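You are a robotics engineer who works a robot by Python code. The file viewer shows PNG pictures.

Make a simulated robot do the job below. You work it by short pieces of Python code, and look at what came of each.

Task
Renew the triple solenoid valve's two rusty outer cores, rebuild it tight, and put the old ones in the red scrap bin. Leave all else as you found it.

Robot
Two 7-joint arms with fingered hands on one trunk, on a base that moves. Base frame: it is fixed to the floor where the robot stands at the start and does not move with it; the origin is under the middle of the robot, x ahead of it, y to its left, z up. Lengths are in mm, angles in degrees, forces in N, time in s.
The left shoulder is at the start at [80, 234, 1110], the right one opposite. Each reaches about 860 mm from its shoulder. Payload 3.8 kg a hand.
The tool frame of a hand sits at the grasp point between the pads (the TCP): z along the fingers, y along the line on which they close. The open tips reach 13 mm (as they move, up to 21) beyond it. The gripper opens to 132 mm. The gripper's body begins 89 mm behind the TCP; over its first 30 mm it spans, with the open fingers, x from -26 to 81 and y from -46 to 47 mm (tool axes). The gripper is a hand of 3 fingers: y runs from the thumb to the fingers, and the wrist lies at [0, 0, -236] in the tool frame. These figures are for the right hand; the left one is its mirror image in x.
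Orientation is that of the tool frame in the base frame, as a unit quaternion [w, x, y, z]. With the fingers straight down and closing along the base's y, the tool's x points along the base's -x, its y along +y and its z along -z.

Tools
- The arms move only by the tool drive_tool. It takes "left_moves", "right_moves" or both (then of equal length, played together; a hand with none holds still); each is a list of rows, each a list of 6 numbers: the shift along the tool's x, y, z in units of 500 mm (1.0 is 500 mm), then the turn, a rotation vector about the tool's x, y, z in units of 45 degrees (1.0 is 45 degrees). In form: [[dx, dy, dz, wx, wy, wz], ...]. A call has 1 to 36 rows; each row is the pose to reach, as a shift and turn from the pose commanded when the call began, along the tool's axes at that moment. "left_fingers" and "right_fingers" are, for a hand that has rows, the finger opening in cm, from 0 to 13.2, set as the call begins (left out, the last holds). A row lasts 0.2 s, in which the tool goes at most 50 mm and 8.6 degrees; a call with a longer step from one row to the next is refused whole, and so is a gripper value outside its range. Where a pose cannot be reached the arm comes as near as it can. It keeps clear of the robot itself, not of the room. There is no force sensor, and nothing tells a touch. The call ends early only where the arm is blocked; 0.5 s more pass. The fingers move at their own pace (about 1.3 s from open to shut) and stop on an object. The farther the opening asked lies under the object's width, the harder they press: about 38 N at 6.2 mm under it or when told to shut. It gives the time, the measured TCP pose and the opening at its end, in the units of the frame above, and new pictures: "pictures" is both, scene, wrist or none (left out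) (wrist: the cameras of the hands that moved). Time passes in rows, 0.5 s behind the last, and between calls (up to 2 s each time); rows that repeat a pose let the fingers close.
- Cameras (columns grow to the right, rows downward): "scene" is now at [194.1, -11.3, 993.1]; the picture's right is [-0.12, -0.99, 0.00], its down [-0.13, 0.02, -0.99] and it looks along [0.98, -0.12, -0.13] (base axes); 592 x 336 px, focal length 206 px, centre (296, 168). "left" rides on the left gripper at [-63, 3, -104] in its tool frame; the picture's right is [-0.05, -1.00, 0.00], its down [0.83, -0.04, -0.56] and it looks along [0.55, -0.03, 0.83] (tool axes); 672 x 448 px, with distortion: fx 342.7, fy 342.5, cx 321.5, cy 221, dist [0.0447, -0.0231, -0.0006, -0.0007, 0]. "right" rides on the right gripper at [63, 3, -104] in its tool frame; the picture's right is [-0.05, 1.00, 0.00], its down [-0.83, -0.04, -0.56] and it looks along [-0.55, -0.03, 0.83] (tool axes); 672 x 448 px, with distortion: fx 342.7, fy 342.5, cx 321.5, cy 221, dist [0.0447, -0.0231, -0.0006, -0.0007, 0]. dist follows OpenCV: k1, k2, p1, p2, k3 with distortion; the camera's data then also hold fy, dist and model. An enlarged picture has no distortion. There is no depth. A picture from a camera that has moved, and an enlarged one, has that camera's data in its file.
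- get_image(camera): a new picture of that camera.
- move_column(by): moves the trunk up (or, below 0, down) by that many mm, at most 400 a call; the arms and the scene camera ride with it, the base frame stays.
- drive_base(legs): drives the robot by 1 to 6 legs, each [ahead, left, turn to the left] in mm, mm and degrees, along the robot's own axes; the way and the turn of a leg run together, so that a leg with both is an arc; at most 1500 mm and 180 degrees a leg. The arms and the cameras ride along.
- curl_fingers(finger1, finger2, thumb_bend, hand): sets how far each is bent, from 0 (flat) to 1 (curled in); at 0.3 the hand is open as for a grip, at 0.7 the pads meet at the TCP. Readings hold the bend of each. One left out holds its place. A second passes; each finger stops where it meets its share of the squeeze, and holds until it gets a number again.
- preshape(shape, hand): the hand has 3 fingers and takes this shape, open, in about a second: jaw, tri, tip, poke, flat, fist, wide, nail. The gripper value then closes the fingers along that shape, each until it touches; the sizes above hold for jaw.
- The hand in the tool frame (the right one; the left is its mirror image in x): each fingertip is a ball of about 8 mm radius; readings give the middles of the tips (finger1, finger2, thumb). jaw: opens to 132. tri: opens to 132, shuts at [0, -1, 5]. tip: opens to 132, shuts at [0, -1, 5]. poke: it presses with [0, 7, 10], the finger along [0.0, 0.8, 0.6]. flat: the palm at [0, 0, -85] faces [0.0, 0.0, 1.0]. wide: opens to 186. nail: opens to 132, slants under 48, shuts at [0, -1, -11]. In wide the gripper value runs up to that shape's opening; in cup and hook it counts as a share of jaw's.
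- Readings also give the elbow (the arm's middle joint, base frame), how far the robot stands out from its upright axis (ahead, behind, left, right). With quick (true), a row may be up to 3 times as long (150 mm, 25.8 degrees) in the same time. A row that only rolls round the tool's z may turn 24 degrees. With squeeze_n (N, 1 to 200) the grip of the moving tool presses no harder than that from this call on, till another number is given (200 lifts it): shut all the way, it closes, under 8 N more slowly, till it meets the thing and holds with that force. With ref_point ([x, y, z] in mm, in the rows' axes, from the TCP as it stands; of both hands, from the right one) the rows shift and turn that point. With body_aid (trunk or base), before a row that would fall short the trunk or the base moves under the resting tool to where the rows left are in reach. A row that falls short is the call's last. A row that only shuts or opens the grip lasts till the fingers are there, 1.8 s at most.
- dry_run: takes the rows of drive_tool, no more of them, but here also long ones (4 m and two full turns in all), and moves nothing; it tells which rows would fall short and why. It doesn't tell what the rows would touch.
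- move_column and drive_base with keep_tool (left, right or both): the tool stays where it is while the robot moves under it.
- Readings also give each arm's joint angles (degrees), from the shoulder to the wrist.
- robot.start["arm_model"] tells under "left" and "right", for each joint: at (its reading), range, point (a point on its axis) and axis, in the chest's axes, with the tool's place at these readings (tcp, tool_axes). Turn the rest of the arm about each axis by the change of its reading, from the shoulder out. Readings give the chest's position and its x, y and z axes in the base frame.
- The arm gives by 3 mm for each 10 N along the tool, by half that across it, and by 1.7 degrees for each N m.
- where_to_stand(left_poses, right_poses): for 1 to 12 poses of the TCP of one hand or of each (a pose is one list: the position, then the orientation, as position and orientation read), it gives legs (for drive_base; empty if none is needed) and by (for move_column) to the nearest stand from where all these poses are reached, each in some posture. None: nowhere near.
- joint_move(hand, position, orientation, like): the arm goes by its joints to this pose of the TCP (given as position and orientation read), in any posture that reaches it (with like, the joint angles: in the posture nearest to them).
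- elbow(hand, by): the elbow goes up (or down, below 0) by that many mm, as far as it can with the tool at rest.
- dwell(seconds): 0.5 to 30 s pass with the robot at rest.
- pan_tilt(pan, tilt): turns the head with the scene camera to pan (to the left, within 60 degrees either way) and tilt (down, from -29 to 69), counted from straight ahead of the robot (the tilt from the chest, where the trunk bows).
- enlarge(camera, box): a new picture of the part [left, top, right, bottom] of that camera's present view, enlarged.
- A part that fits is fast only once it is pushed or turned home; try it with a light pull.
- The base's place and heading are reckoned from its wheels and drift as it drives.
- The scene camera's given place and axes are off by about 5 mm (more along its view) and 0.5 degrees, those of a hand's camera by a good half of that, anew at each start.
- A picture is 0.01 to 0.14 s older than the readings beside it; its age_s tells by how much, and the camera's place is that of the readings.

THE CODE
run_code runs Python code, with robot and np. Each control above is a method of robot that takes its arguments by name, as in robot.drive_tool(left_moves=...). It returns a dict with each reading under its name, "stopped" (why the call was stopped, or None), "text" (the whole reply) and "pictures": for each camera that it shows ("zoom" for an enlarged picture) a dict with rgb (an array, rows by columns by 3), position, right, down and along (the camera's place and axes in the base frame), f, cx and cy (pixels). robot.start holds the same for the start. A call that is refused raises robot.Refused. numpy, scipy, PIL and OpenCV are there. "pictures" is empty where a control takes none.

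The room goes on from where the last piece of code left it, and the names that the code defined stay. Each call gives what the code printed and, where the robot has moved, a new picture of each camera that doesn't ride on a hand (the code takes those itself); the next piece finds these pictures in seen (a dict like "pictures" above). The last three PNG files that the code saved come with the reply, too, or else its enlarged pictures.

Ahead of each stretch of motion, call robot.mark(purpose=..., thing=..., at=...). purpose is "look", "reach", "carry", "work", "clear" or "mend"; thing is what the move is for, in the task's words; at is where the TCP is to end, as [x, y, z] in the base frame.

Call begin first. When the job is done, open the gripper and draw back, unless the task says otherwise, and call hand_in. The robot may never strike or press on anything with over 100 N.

Request:
begin()

```text
The code runs in /workdir/runs/start0.
clock: 0.0
left_position: [550.7, 155.6, 987.7]
left_orientation: [0.001, 0.0, 1.0, 0.0]
left_gripper_width: 131.8
left_shape: jaw
left_bend: [0.3, 0.3, 0.3]
left_fingertips: [[-12.2, 73.7, 5.1], [11.8, 74.3, 4.4], [0.0, -75.4, 3.9]]
left_joint angles: [114.3, 58.1, -68.6, 87.3, -80.5, 99.4, -33.8]
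left_elbow: [364.3, 381.8, 1170.9]
right_position: [362.6, -248.3, 1055.2]
right_orientation: [0.001, 0.0, 1.0, 0.0]
right_gripper_width: 132.0
right_shape: jaw
right_bend: [0.3, 0.3, 0.3]
right_fingertips: [[12.2, 73.4, 5.2], [-12.1, 74.1, 4.6], [-0.7, -74.6, 3.5]]
right_joint angles: [104.0, 86.9, -42.1, 125.3, -61.0, 108.6, 160.8]
right_elbow: [244.8, -502.5, 1183.3]
trunk travel left (down, up): [-400.0, 82.0]
robot x, y, heading: [2.8, -0.3, -0.1]
stands out: [637.0, 280.0, 449.0, 570.0]
chest position: [33.3, -0.4, 1101.2]
chest axes: [[0.9148, 0.0, -0.4039], [0.0, 1.0, 0.0], [0.4039, 0.0, 0.9148]]
head pan, tilt: [-6.7, 7.6]
at 0 s; pictures: scene
```

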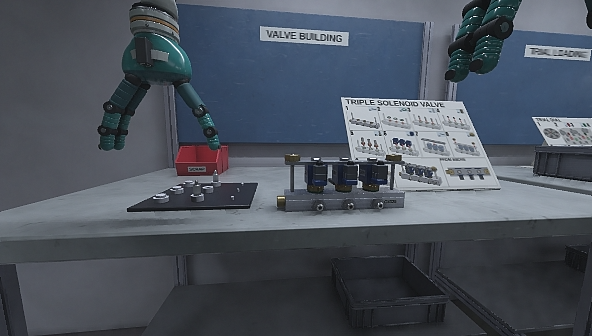

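```python
from PIL import Image
import json
print(robot.start.keys())
print(robot.start['arm_model'])
def save(p,name):
    Image.fromarray(p['rgb']).save(name)
r=robot.enlarge(camera='scene',box=[335,90,505,195]); save(r['pictures']['zoom'],'a.png'); print(r['text']); print({k:v for k,v in r['pictures']['zoom'].items() if k!='rgb'}, r['pictures']['zoom']['rgb'].shape)
r=robot.enlarge(camera='scene',box=[270,140,415,225]); save(r['pictures']['zoom'],'b.png')
r=robot.enlarge(camera='scene',box=[120,135,265,220]); save(r['pictures']['zoom'],'c.png')
```

```text
dict_keys(['stopped', 'text', 'clock', 'left_position', 'left_orientation', 'left_gripper_width', 'left_shape', 'left_bend', 'left_fingertips', 'left_joint angles', 'left_elbow', 'right_position', 'right_orientation', 'right_gripper_width', 'right_shape', 'right_bend', 'right_fingertips', 'right_joint angles', 'right_elbow', 'trunk travel left (down, up)', 'robot x, y, heading', 'stands out', 'chest position', 'chest axes', 'head pan, tilt', 'pictures', 'arm_model'])
{'left': {'at': [114.32, 58.05, -68.61, 87.27, -80.46, 99.41, -33.8], 'range': [[-66.0, 170.0], [-23.0, 147.0], [-147.0, 147.0], [2.0, 144.0], [-164.0, 164.0], [-115.0, 115.0], [-172.0, 172.0]], 'point': [[20.0, 173.9, 0.0], [38.6, 234.4, 27.5], [105.2, 285.9, 75.0], [272.8, 381.2, 196.1], [334.2, 320.2, 245.6], [422.7, 154.5, 320.9], [444.9, 154.5, 270.5]], 'axis': [[0.0, -0.9553, -0.2955], [-0.4119, -0.2693, 0.8705], [-0.6892, -0.533, -0.4909], [0.6009, -0.0418, -0.7982], [-0.4372, 0.8188, -0.3721], [0.7595, 0.5577, 0.3349], [-0.4038, 0.0005, 0.9148]], 'slides': [False, False, False, False, False, False, False], 'tcp': [518.1, 154.4, 104.6], 'tool_axes': [[-0.9148, -0.0016, -0.4038], [-0.0013, 1.0, -0.0011], [0.4038, -0.0005, -0.9148]]}, 'right': {'at':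 [104.01, 86.89, -42.1, 125.25, -61.01, 108.56, 160.77], 'range': [[-66.0, 170.0], [-23.0, 147.0], [-147.0, 147.0], [2.0, 144.0], [-164.0, 164.0], [-115.0, 115.0], [-172.0, 172.0]], 'point': [[20.0, -173.9, 0.0], [39.8, -235.4, 24.2], [72.3, -319.7, 58.8], [161.0, -502.1, 162.1], [191.5, -429.8, 223.5], [223.3, -248.7, 308.2], [245.5, -248.6, 257.8]], 'axis': [[0.0, -0.9553, 0.2955], [0.2422, -0.2867, -0.9269], [0.3366, -0.8712, 0.3574], [-0.8376, -0.1035, 0.5364], [0.1572, 0.8947, 0.4181], [-0.8636, 0.3298, -0.3812], [0.4041, 0.0008, -0.9147]], 'slides': [False, False, False, False, False, False, False], 'tcp': [318.8, -248.5, 92.0], 'tool_axes': [[-0.9147, 0.0006, -0.4041], [0.0002, 1.0, 0.0009], [0.4041, 0.0008, -0.9147]]}}
3.20 times; it has an f, cx and cy of its own
{'position': array([194.1, -11.3, 993.1]), 'right': array([-0.1171, -0.9931,  0.    ]), 'down': array([-0.1318,  0.0155, -0.9912]), 'along': array([ 0.9843, -0.1161, -0.1327]), 'f': 658.2, 'cx': -100.8, 'cy': 249.6, 'age_s': 0.119} (336, 592, 3)
at 0 s; pictures: a.png, b.png, c.png
```

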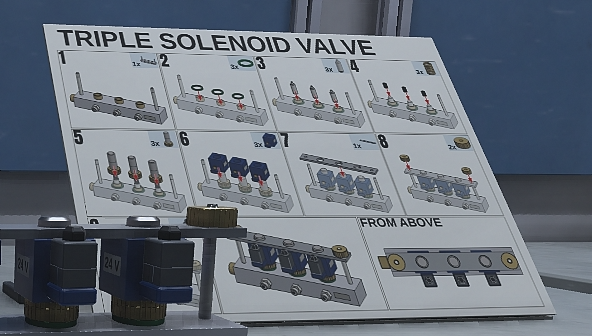

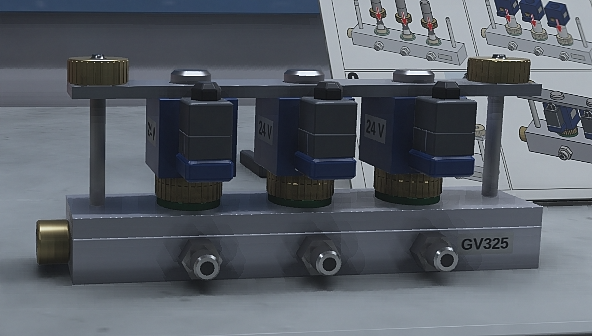

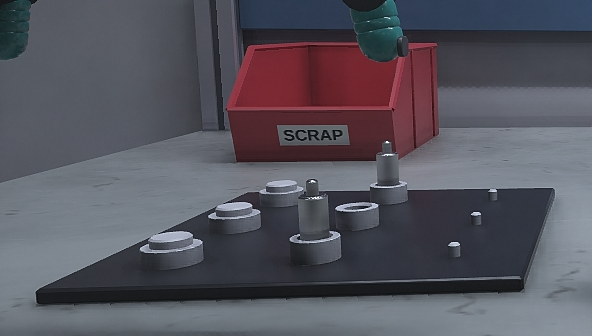

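```python
def zoom(cam,box,name=None,scale=1):
    r=robot.enlarge(camera=cam,box=box); p=r['pictures']['zoom']
    if name:
        im=Image.fromarray(p['rgb'])
        if scale!=1: im=im.resize((int(im.width*scale),int(im.height*scale)),Image.LANCZOS)
        im.save(name)
    return p
zoom('scene',[345,102,425,147],'a.png',2)
zoom('scene',[400,102,480,147],'b.png',2)
zoom('scene',[350,125,430,170],'c.png',2)
```

```text
at 0 s; pictures: a.png, b.png, c.png
```

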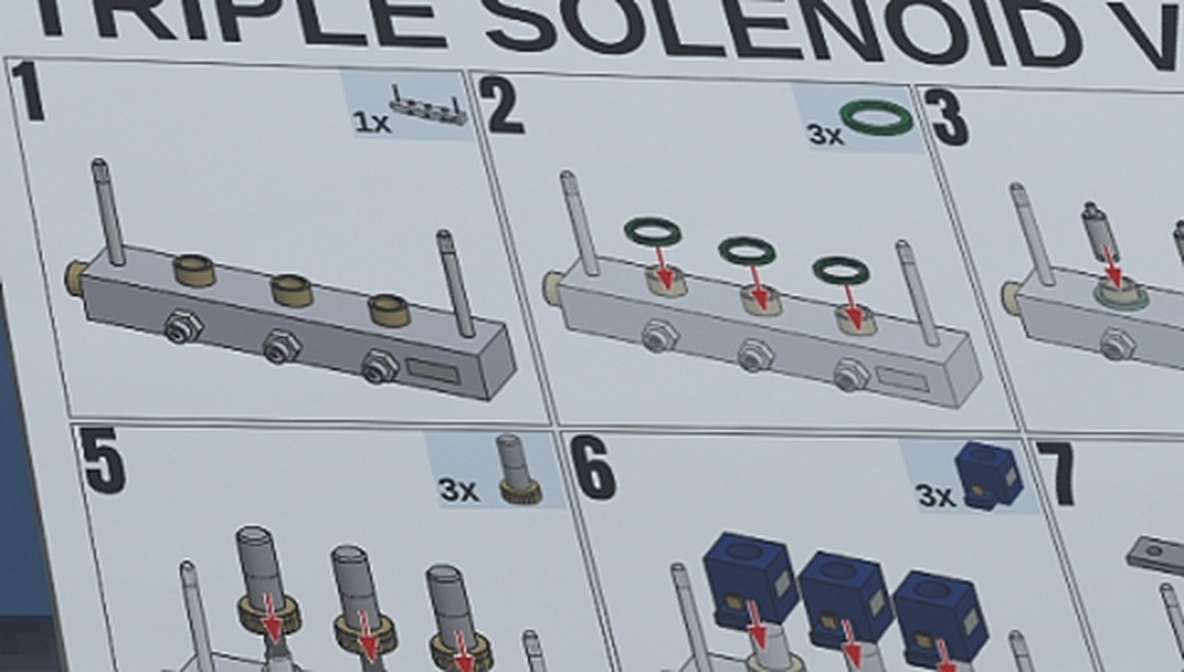

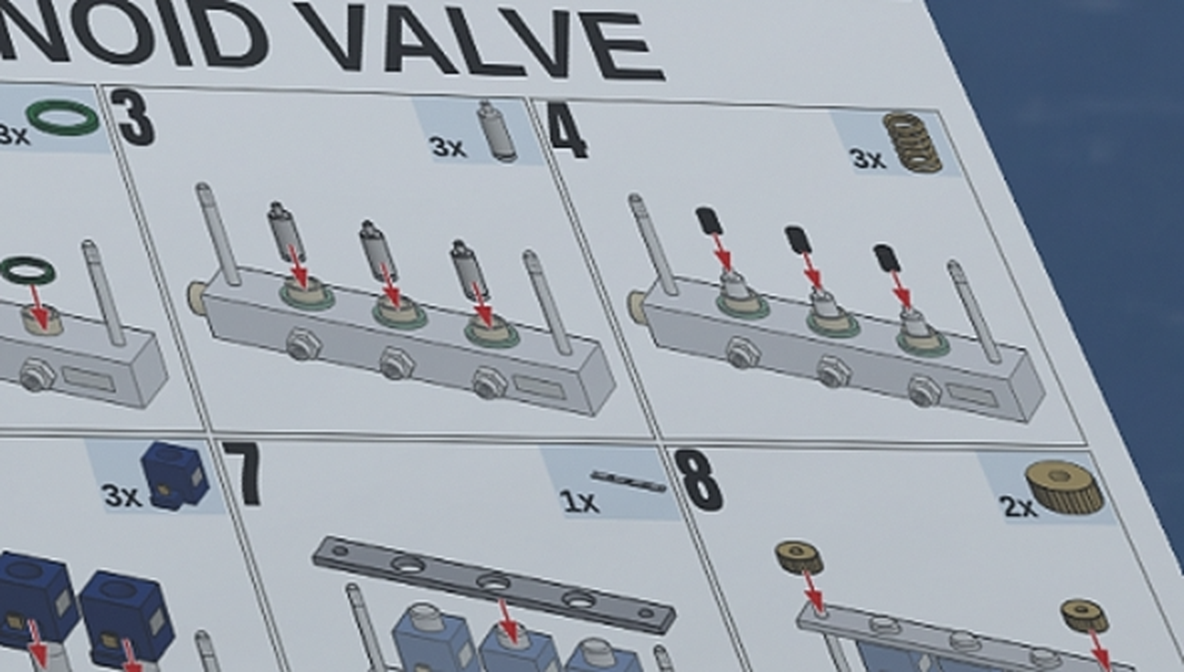

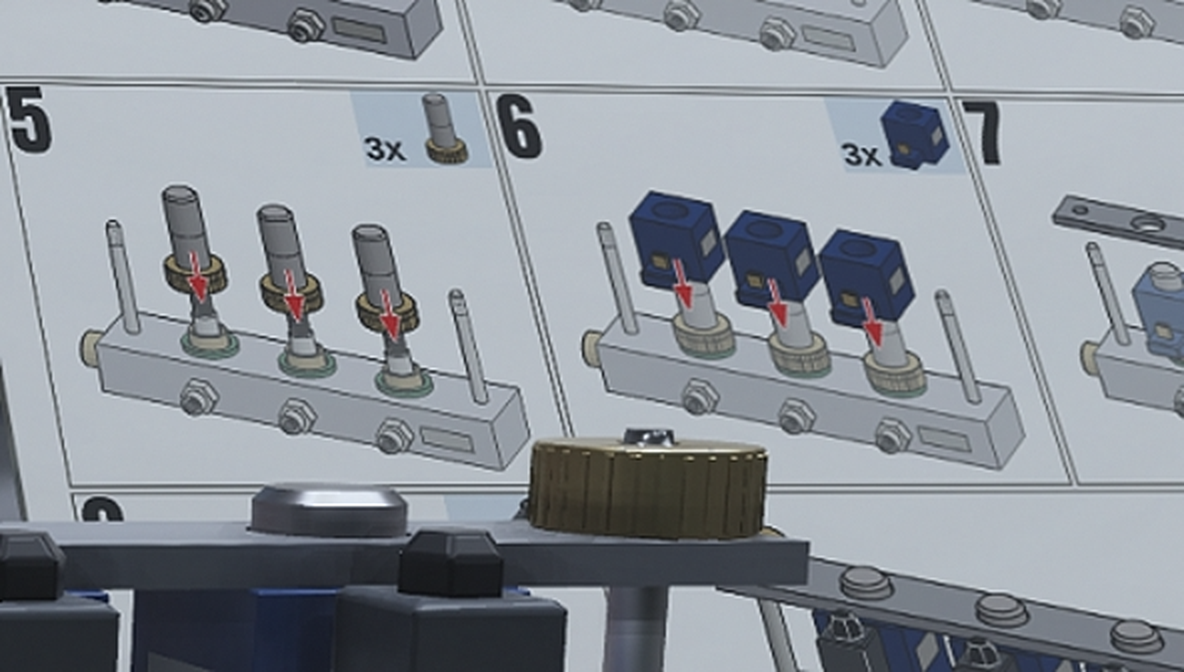

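```python
zoom('scene',[410,125,490,170],'a.png',2)
zoom('scene',[395,148,495,195],'b.png',2)
zoom('scene',[345,148,425,195],'c.png',2)
```

```text
at 0 s; pictures: a.png, b.png, c.png
```

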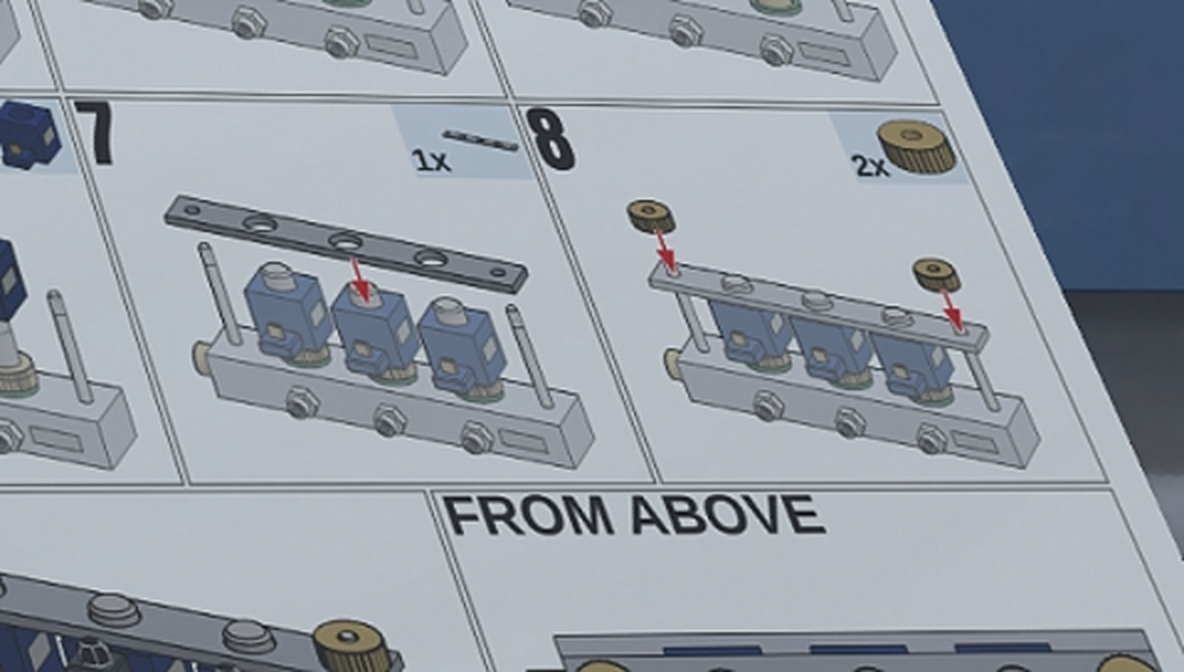

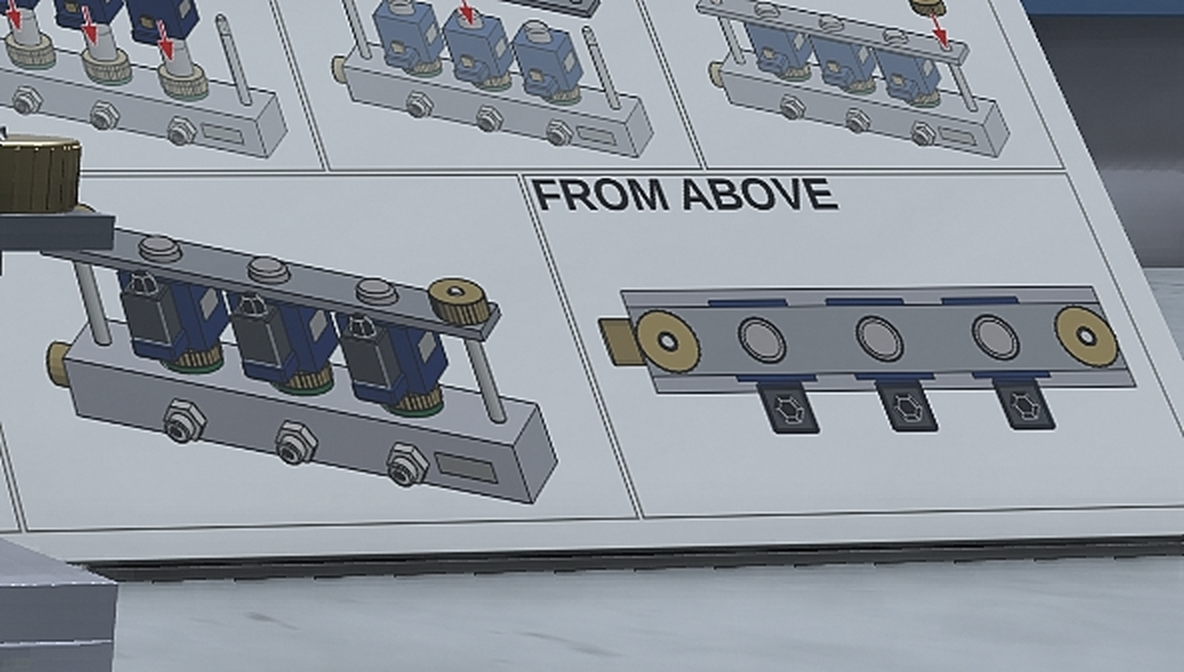

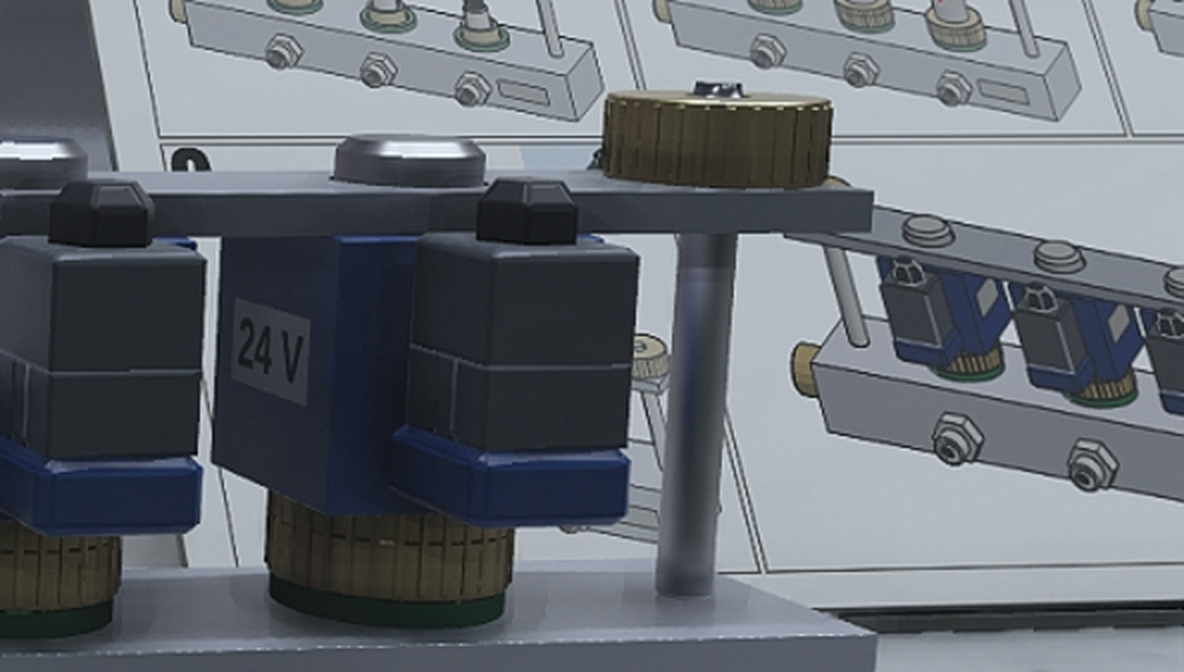

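```python
L0=robot.get_image(camera='left')['pictures']['left']; R0=robot.get_image(camera='right')['pictures']['right']; S0=robot.get_image(camera='scene')['pictures']['scene']
def sv(p,name,scale=2):
    im=Image.fromarray(p['rgb']); im=im.resize((int(im.width*scale),int(im.height*scale)),Image.LANCZOS); im.save(name)
sv(L0,'a.png'); sv(R0,'b.png'); sv(S0,'c.png')
for p in (L0,R0,S0): print({k:v for k,v in p.items() if k!='rgb'})
```

```text
{'position': array([ 612. ,  158. , 1089.7]), 'right': array([ 0.0548, -0.9985,  0.    ]), 'down': array([-0.8301, -0.0455,  0.5558]), 'along': array([-0.5549, -0.0305, -0.8314]), 'f': 342.7, 'cx': 321.5, 'cy': 221.0, 'fy': 342.5, 'dist': array([ 0.0447, -0.0231, -0.0006, -0.0007,  0.    ]), 'model': 'radial', 'age_s': 0.11}
{'position': array([ 298.5, -246.6, 1159.5]), 'right': array([5.140e-02, 9.987e-01, 1.000e-04]), 'down': array([ 0.8308, -0.0428,  0.5549]), 'along': array([ 0.5541, -0.0285, -0.832 ]), 'f': 342.7, 'cx': 321.5, 'cy': 221.0, 'fy': 342.5, 'dist': array([ 0.0447, -0.0231, -0.0006, -0.0007,  0.    ]), 'model': 'radial', 'age_s': 0.14}
{'position': array([194.1, -11.3, 993.1]), 'right': array([-0.1171, -0.9931,  0.    ]), 'down': array([-0.1318,  0.0155, -0.9912]), 'along': array([ 0.9843, -0.1161, -0.1327]), 'f': 205.7, 'cx': 296.0, 'cy': 168.0, 'age_s': 0.119}
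at 0 s; pictures: a.png, b.png, c.png
```

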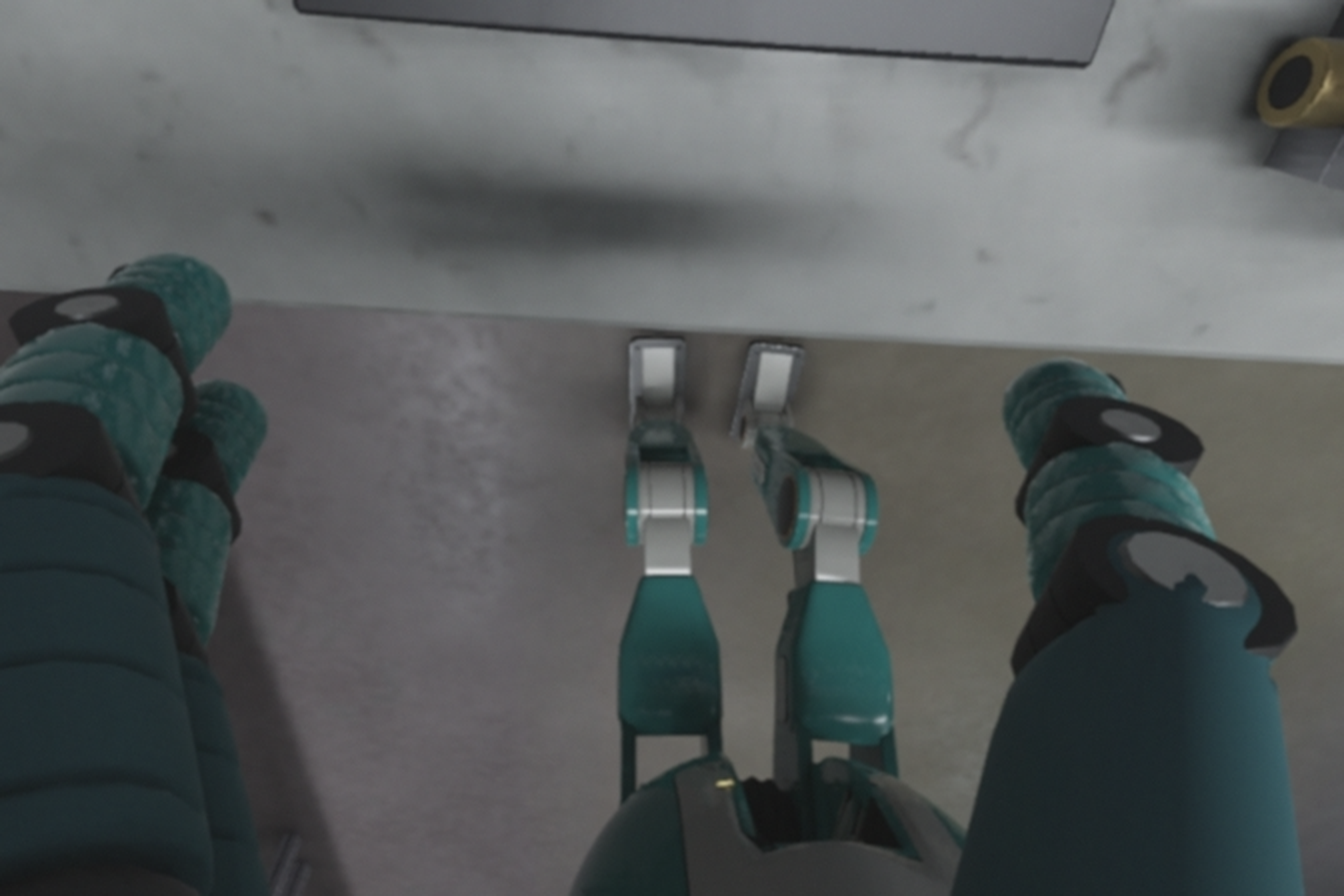

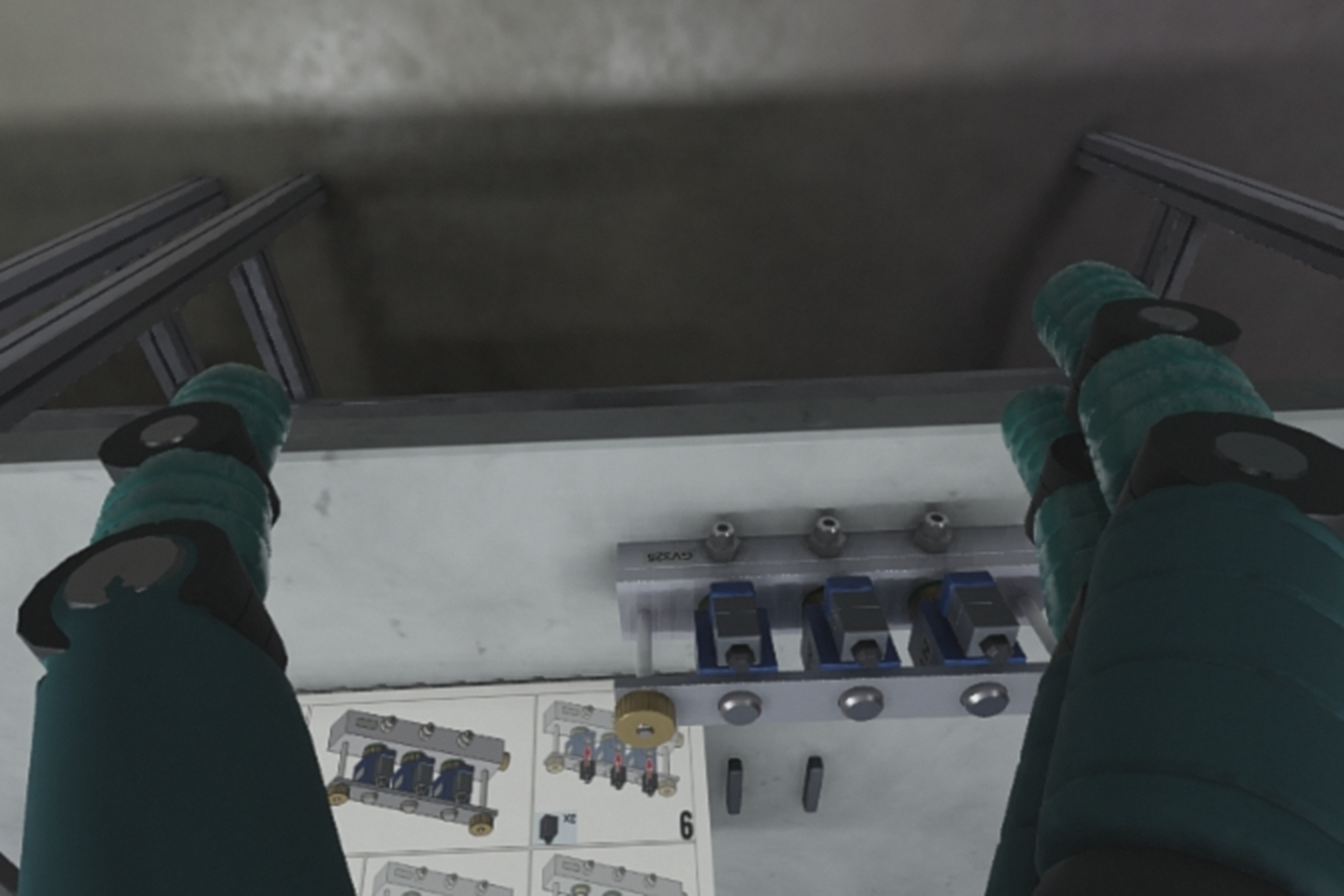

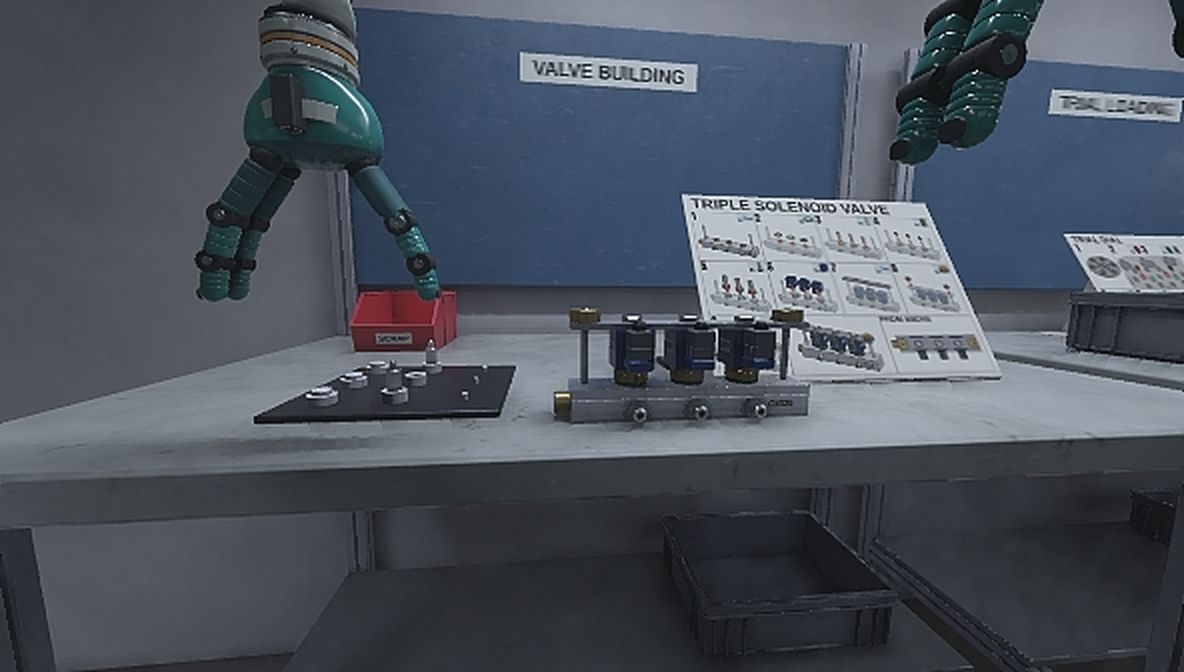

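```python
RZ1=zoom('right',[295,245,535,405],'a.png',2)
RZ2=zoom('right',[260,335,420,442],'b.png',2)
SZ1=zoom('scene',[270,145,412,225],'c.png',2)
for p in (RZ1,RZ2,SZ1): print({k:v for k,v in p.items() if k!='rgb'},p['rgb'].shape)
```

```text
{'position': array([ 298.5, -246.6, 1159.5]), 'right': array([5.140e-02, 9.987e-01, 1.000e-04]), 'down': array([ 0.8308, -0.0428,  0.5549]), 'along': array([ 0.5541, -0.0285, -0.832 ]), 'f': 968.5, 'cx': 75.4, 'cy': -67.3, 'age_s': 0.14} (448, 672, 3)
{'position': array([ 298.5, -246.6, 1159.5]), 'right': array([5.140e-02, 9.987e-01, 1.000e-04]), 'down': array([ 0.8308, -0.0428,  0.5549]), 'along': array([ 0.5541, -0.0285, -0.832 ]), 'f': 1449.0, 'cx': 258.2, 'cy': -477.2, 'age_s': 0.14} (448, 672, 3)
{'position': array([194.1, -11.3, 993.1]), 'right': array([-0.1171, -0.9931,  0.    ]), 'down': array([-0.1318,  0.0155, -0.9912]), 'along': array([ 0.9843, -0.1161, -0.1327]), 'f': 857.5, 'cx': 108.4, 'cy': 97.1, 'age_s': 0.119} (336, 592, 3)
at 0 s; pictures: a.png, b.png, c.png
```

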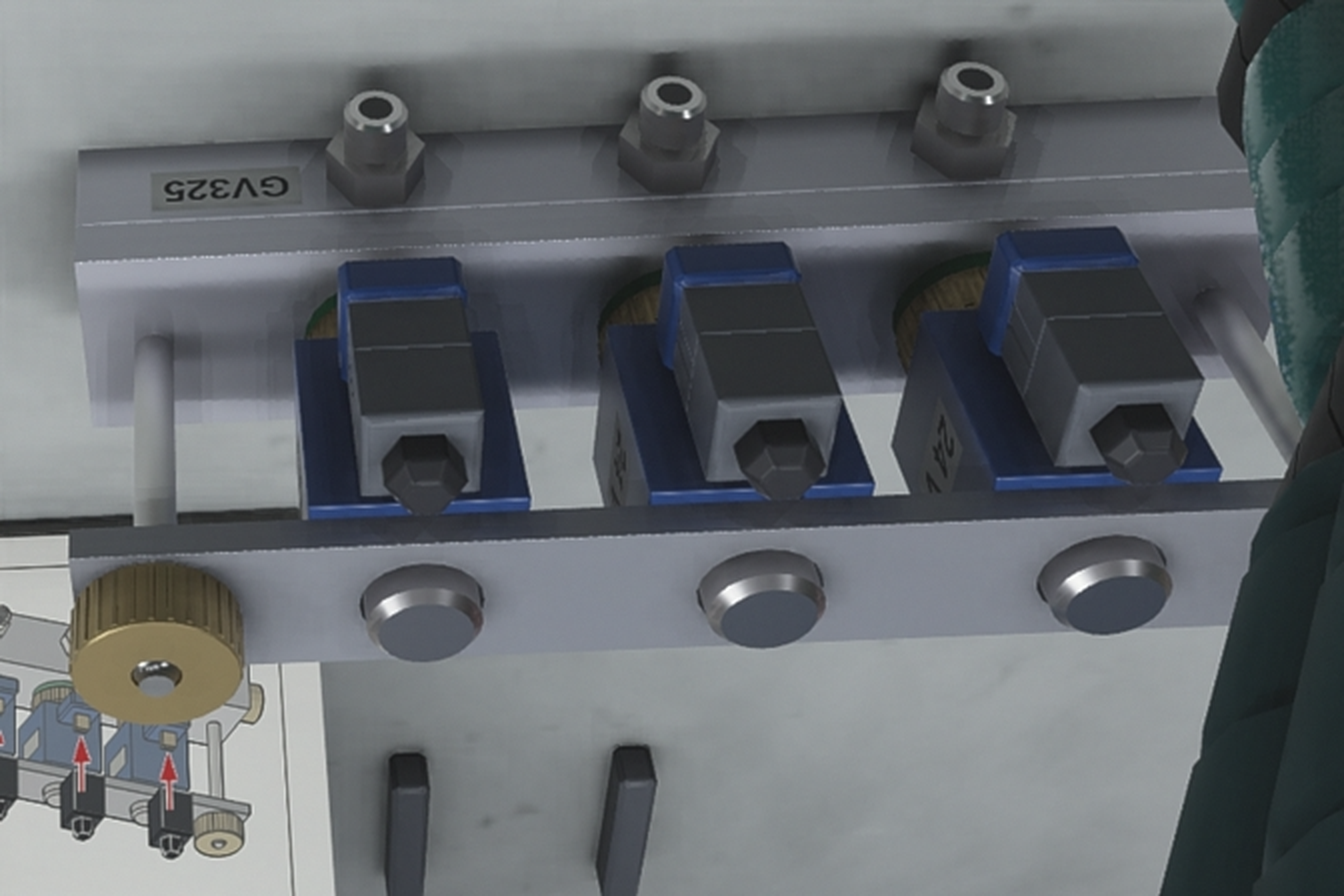

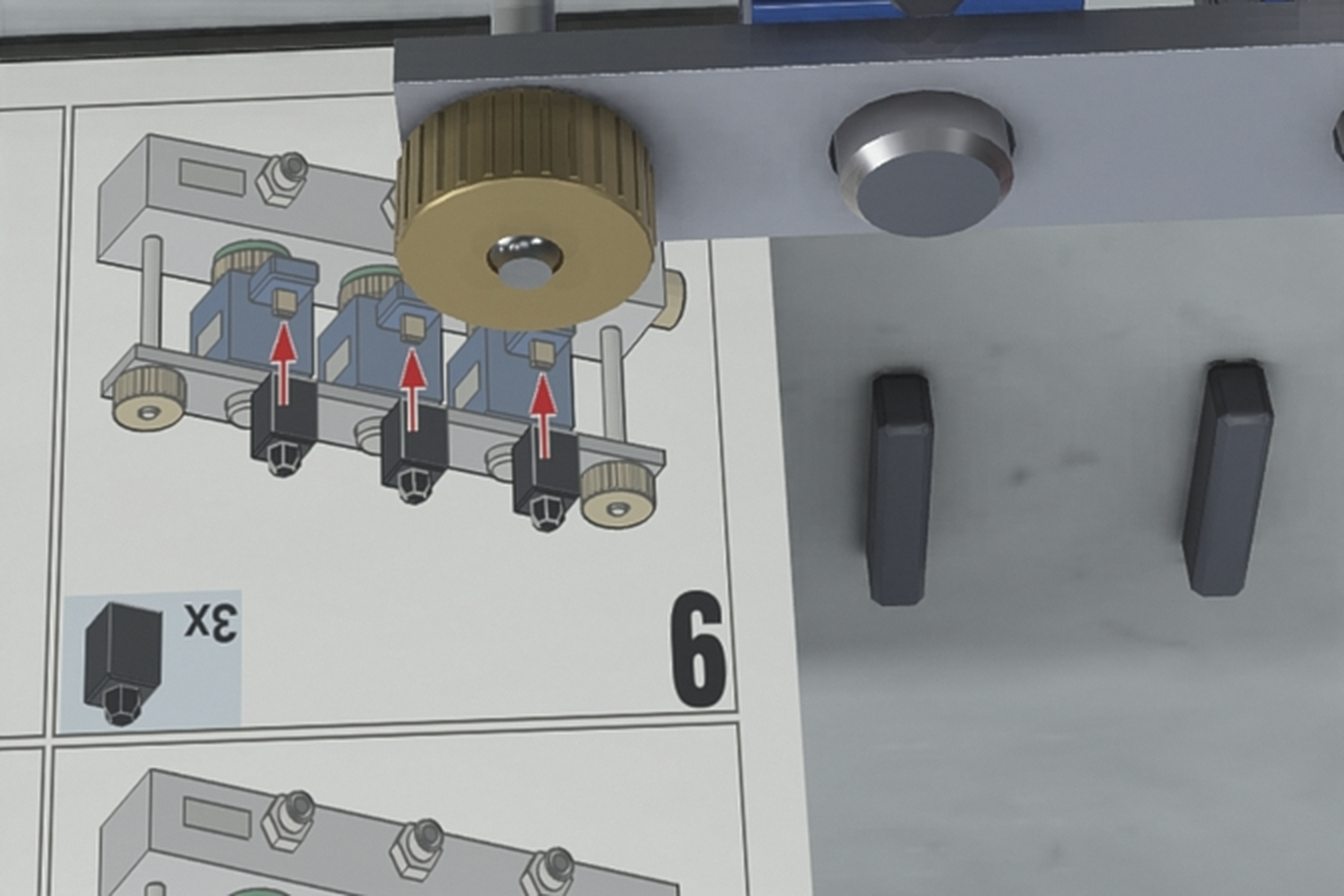

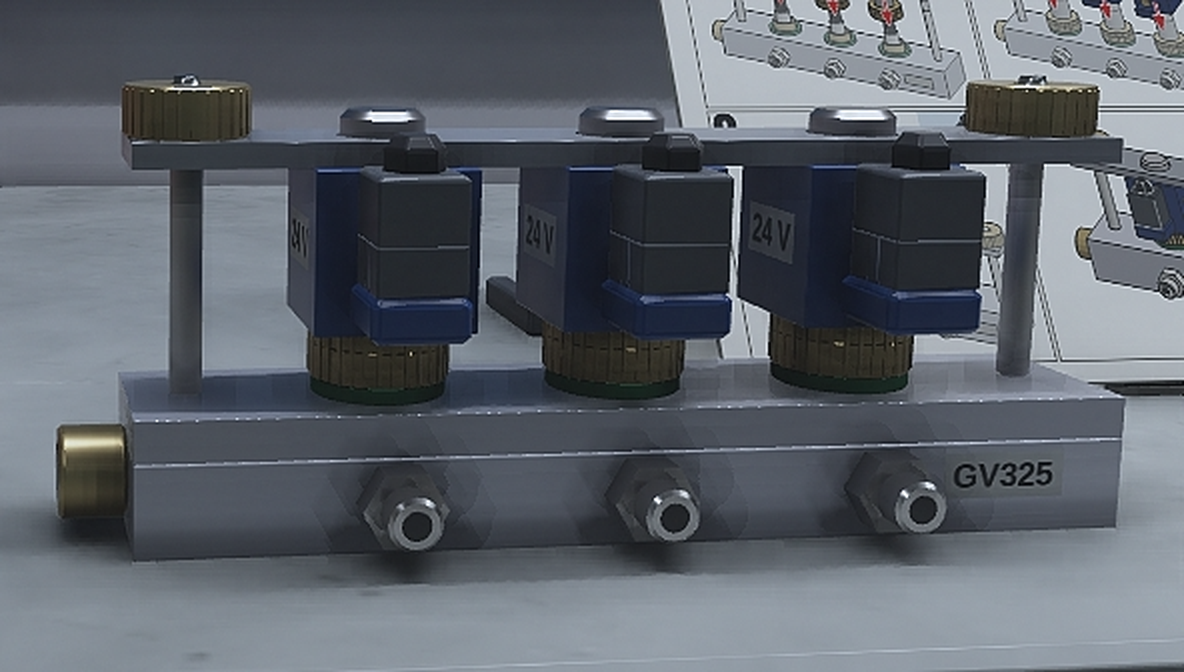

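```python
import cv2
from scipy.spatial.transform import Rotation as Rot
np.set_printoptions(precision=2,suppress=True,linewidth=160)
def ray(p,u,v,s=1):
    u=(u+0.5)/s-0.5 if False else u/s; v=v/s
    if 'dist' in p and p['dist'] is not None:
        K=np.array([[p['f'],0,p['cx']],[0,p['fy'],p['cy']],[0,0,1]])
        x,y=cv2.undistortPoints(np.array([[[u,v]]],float),K,np.array(p['dist']))[0,0]
    else:
        x=(u-p['cx'])/p['f']; y=(v-p['cy'])/p['f']
    d=p['right']*x+p['down']*y+p['along']
    return np.array(p['position'],float),d/np.linalg.norm(d)
def tri(*rs):
    A=np.zeros((3,3));b=np.zeros(3)
    for o,d in rs:
        M=np.eye(3)-np.outer(d,d);A+=M;b+=M@o
    X=np.linalg.solve(A,b)
    return X,[round(float(np.linalg.norm(np.cross(X-o,d))),2) for o,d in rs]
def onz(r,z):
    o,d=r; return o+d*(z-o[2])/d[2]
def proj(p,X,s=1):
    X=np.array(X,float)-p['position']; z=X@p['along']; x=X@p['right']/z; y=X@p['down']/z
    if 'dist' in p:
        k1,k2,p1,p2,k3=p['dist']; r2=x*x+y*y; f=1+k1*r2+k2*r2*r2
        x,y=x*f+2*p1*x*y+p2*(r2+2*x*x), y*f+p1*(r2+2*y*y)+2*p2*x*y
        return np.array([x*p['f']+p['cx'],y*p['fy']+p['cy']])*s
    return np.array([x*p['f']+p['cx'],y*p['f']+p['cy']])*s
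pts={'studR':((156,683),(1032,76)),'tubeR':((424,632),(853,108)),'tubeM':((766,618),(622,107)),'tubeL':((1112,604),(383,108)),
'nozR':((375,108),(925,508)),'nozM':((673,93),(676,517)),'nozL':((974,78),(416,526)),'bodyFRB':((80,151),(1116,526)),'bodyFRT':((75,263),(1124,398)),'bridgeFRT':((70,560),(1122,139))}
for k,(a,b) in pts.items(): print(k,*tri(ray(RZ1,*a,2),ray(SZ1,*b,2)))
```

```text
studR [ 591.44 -260.88  965.89] [0.11, 0.11]
tubeR [ 591.49 -215.04  958.17] [0.25, 0.25]
tubeM [ 591.15 -156.92  958.46] [0.98, 0.98]
tubeL [591.07 -98.68 958.36] [1.5, 1.5]
nozR [ 550.19 -215.65  870.48] [0.04, 0.04]
nozM [ 550.18 -157.2   870.19] [0.56, 0.56]
nozL [550.37 -98.35 869.79] [1.27, 1.27]
bodyFRB [ 569.16 -275.59  857.9 ] [0.57, 0.57]
bodyFRT [ 569.43 -275.56  889.74] [0.48, 0.48]
bridgeFRT [ 576.36 -274.99  951.93] [0.63, 0.63]
at 0 s; pictures: none, as the robot has not moved
```

```python
SZ2=zoom('scene',[140,165,245,210],'a.png',2)
SZ3=zoom('scene',[160,135,245,183],'b.png',2)
LZ1=zoom('left',[500,0,672,115],'c.png',2)
for p in (SZ2,SZ3,LZ1): print({k:v for k,v in p.items() if k!='rgb'},p['rgb'].shape)
print(tri(ray(L0,1087,66,2),ray(S0,501,417,2)), tri(ray(L0,298,12,2),ray(S0,254,423,2)))
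for n,(u,v) in dict(matFL=(254,423),matFR=(501,417),matBR=(516,368),binFL=(355,352),binFR=(443,351),cardFR=(1001,380),edge1=(300,474),edge2=(900,447)).items(): print(n,onz(ray(S0,u,v,2),857))
for n,(u,v) in dict(bar1a=(900,375),bar2a=(1236,362)).items(): print(n,onz(ray(RZ2,u,v,2),857))
for n,(u,v) in dict(bar1a=(903,428),bar1b=(896,603),bar2a=(1243,418),bar2b=(1216,595)).items(): print(n,onz(ray(RZ2,u,v,2),869))
```

```text
{'position': array([194.1, -11.3, 993.1]), 'right': array([-0.12, -0.99,  0.  ]), 'down': array([-0.13,  0.02, -0.99]), 'along': array([ 0.98, -0.12, -0.13]), 'f': 1159.6, 'cx': 879.5, 'cy': 58.1, 'age_s': 0.119} (336, 592, 3)
{'position': array([194.1, -11.3, 993.1]), 'right': array([-0.12, -0.99,  0.  ]), 'down': array([-0.13,  0.02, -0.99]), 'along': array([ 0.98, -0.12, -0.13]), 'f': 1432.5, 'cx': 947.2, 'cy': 230.7, 'age_s': 0.119} (336, 592, 3)
{'position': array([ 612. ,  158. , 1089.7]), 'right': array([ 0.05, -1.  ,  0.  ]), 'down': array([-0.83, -0.05,  0.56]), 'along': array([-0.55, -0.03, -0.83]), 'f': 1352.3, 'cx': -691.1, 'cy': 857.4, 'age_s': 0.11} (448, 672, 3)
(array([596.59,  30.37, 860.24]), [2.21, 2.21]) (array([597.09, 255.41, 861.54]), [2.22, 2.22])
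matFL [612.62 268.24 857.  ]
matFR [602.68  32.96 857.  ]
matBR [840.02  33.18 857.  ]
binFL [1025.91  351.59  857.  ]
binFR [1017.85  185.5   857.  ]
cardFR [ 680.88 -639.46  857.  ]
edge1 [493.46 162.48 857.  ]
edge2 [ 486.98 -302.26  857.  ]
bar1a [ 791.99 -202.56  857.  ]
bar2a [ 791.05 -142.25  857.  ]
bar1a [ 788.7  -203.42  869.  ]
bar1b [ 846.71 -203.43  869.  ]
bar2a [ 788.68 -143.69  869.  ]
bar2b [ 846.99 -143.65  869.  ]
at 0 s; pictures: a.png, b.png, c.png
```

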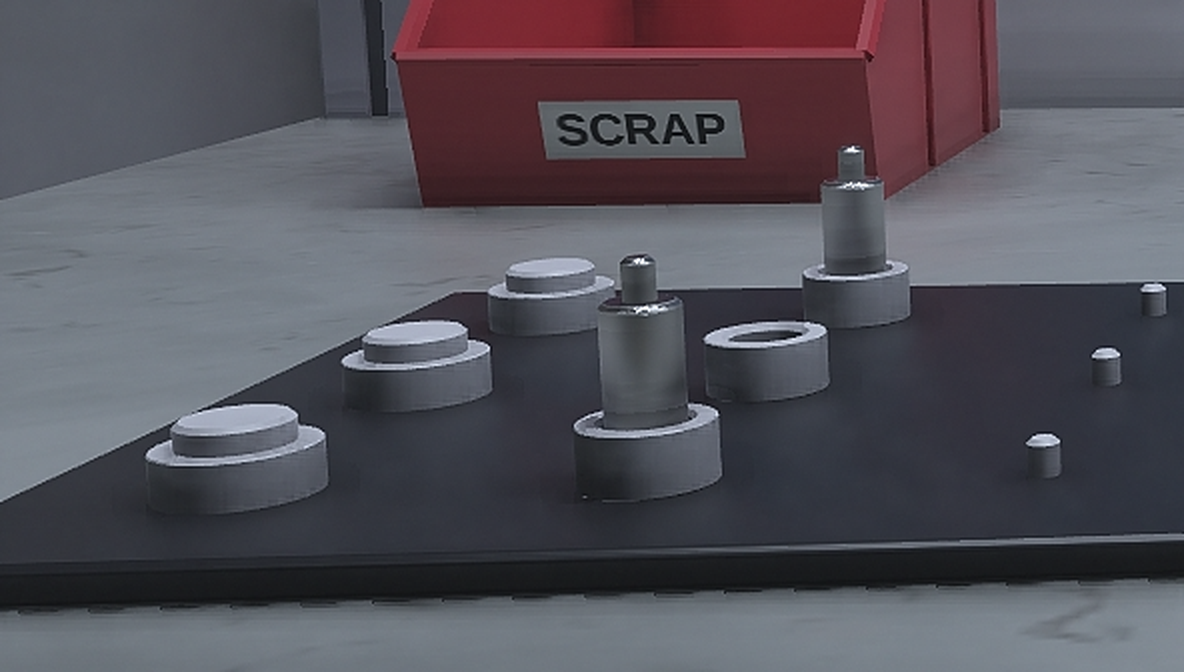

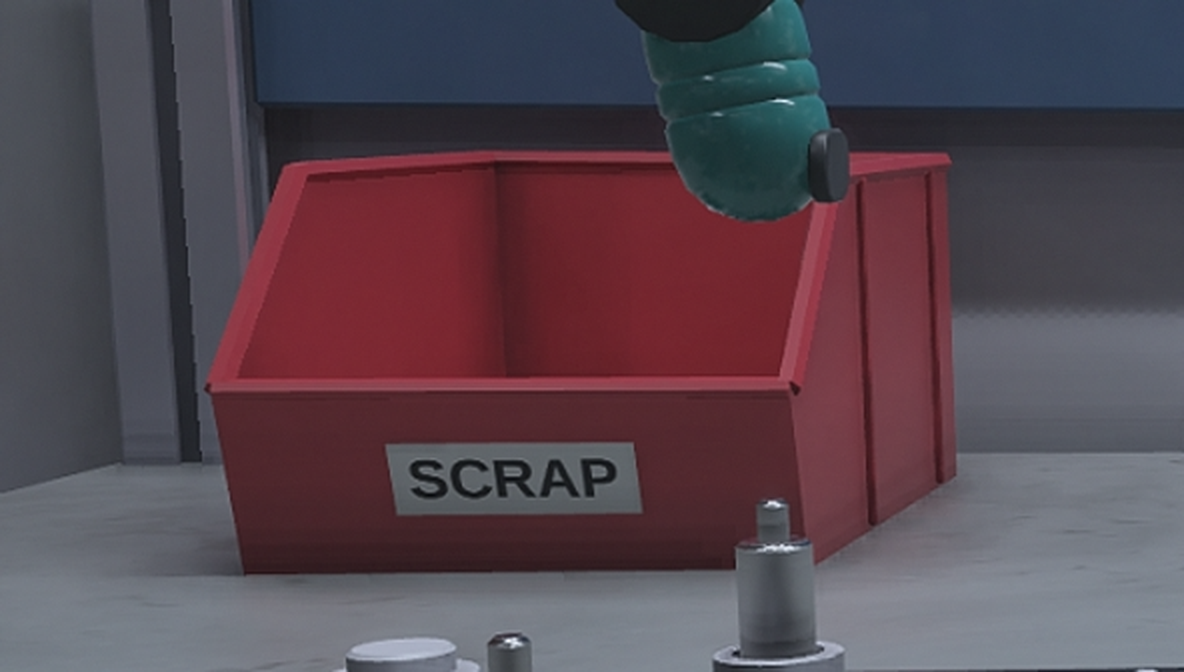

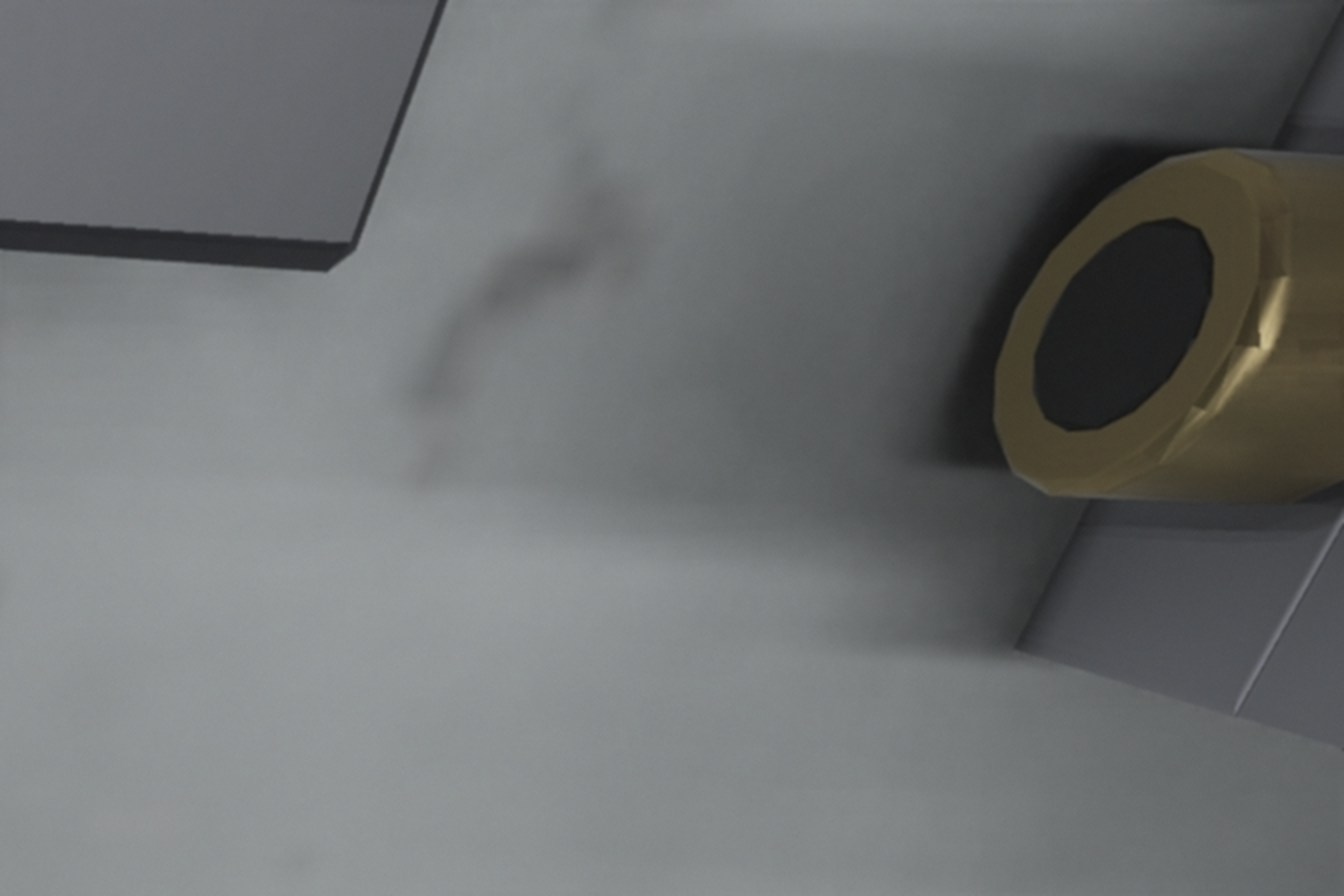

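```python
def Rdown(yaw=0,tilt=0,tiltdir=0):
    # yaw about base z from [0,0,1,0]; tilt: fingers lean outward toward base direction tiltdir
    R=Rot.from_euler('z',yaw,degrees=True)*Rot.from_quat([0,1,0,0])
    ax=np.array([np.sin(np.radians(tiltdir)),-np.cos(np.radians(tiltdir)),0])
    return Rot.from_rotvec(ax*np.radians(tilt))*R
def Q(R):
    x,y,z,w=R.as_quat(); return [w,x,y,z]
def RQ(q): return Rot.from_quat([q[1],q[2],q[3],q[0]])
def pose(p,R): return [float(a) for a in list(p)+Q(R)]
print(Rdown(0,30).apply([0,0,1]))
for n,(u,v) in dict(st1=(237,498),st2=(417,398),st3=(552,324),cup1=(647,483),cup2=(767,390),cup3=(857,317),pin1=(1044,473),pin2=(1106,383),pin3=(1154,314)).items(): print(n,onz(ray(SZ2,u,v,2),862))
for n,(u,v) in dict(binFL=(245,573),binFR=(815,568),binBR=(955,476)).items(): print(n,onz(ray(SZ3,u,v,2),857))
print('card bottom',onz(ray(RZ1,0,520,2),857),onz(ray(RZ1,300,508,2),857))
lp=[pose([591,-215,905],Rdown(0)),pose([591,-99,905],Rdown(0)),pose([780,130,890],Rdown(0)),pose([650,205,950],Rdown(0))]
rp=[pose([591,-261,965],Rdown(0)),pose([591,-53,965],Rdown(180))]
print(robot.where_to_stand(left_poses=lp,right_poses=rp)['text'])
for t in (0,30,45,60):
    print(t,robot.where_to_stand(left_poses=lp+[pose([1070,260,900],Rdown(0,t))],right_poses=rp)['text'])
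```

```text
[ 0.5   0.   -0.87]
st1 [654.67 227.16 862.  ]
st2 [730.67 227.16 862.  ]
st3 [805.73 226.7  862.  ]
cup1 [655.88 152.89 862.  ]
cup2 [728.97 151.72 862.  ]
cup3 [805.1  151.58 862.  ]
pin1 [653.85  77.17 862.  ]
pin2 [726.58  76.53 862.  ]
pin3 [799.76  75.78 862.  ]
binFL [1025.57  351.17  857.  ]
binFR [1015.54  196.27  857.  ]
binBR [1203.87  195.79  857.  ]
card bottom [ 688.48 -303.26  857.  ] [ 687.74 -230.62  857.  ]
legs: [[225.0, -75.0, 0.0]]
by: 0.0
0 legs: [[300.0, 75.0, 0.0], [0.0, 0.0, -30.0]]
by: -100.0
30 legs: [[300.0, 0.0, 0.0], [0.0, 0.0, -15.0]]
by: 0.0
45 legs: [[300.0, 0.0, 0.0], [0.0, 0.0, -15.0]]
by: 0.0
60 legs: [[300.0, -75.0, 0.0]]
by: 0.0
at 0 s; pictures: scene
```

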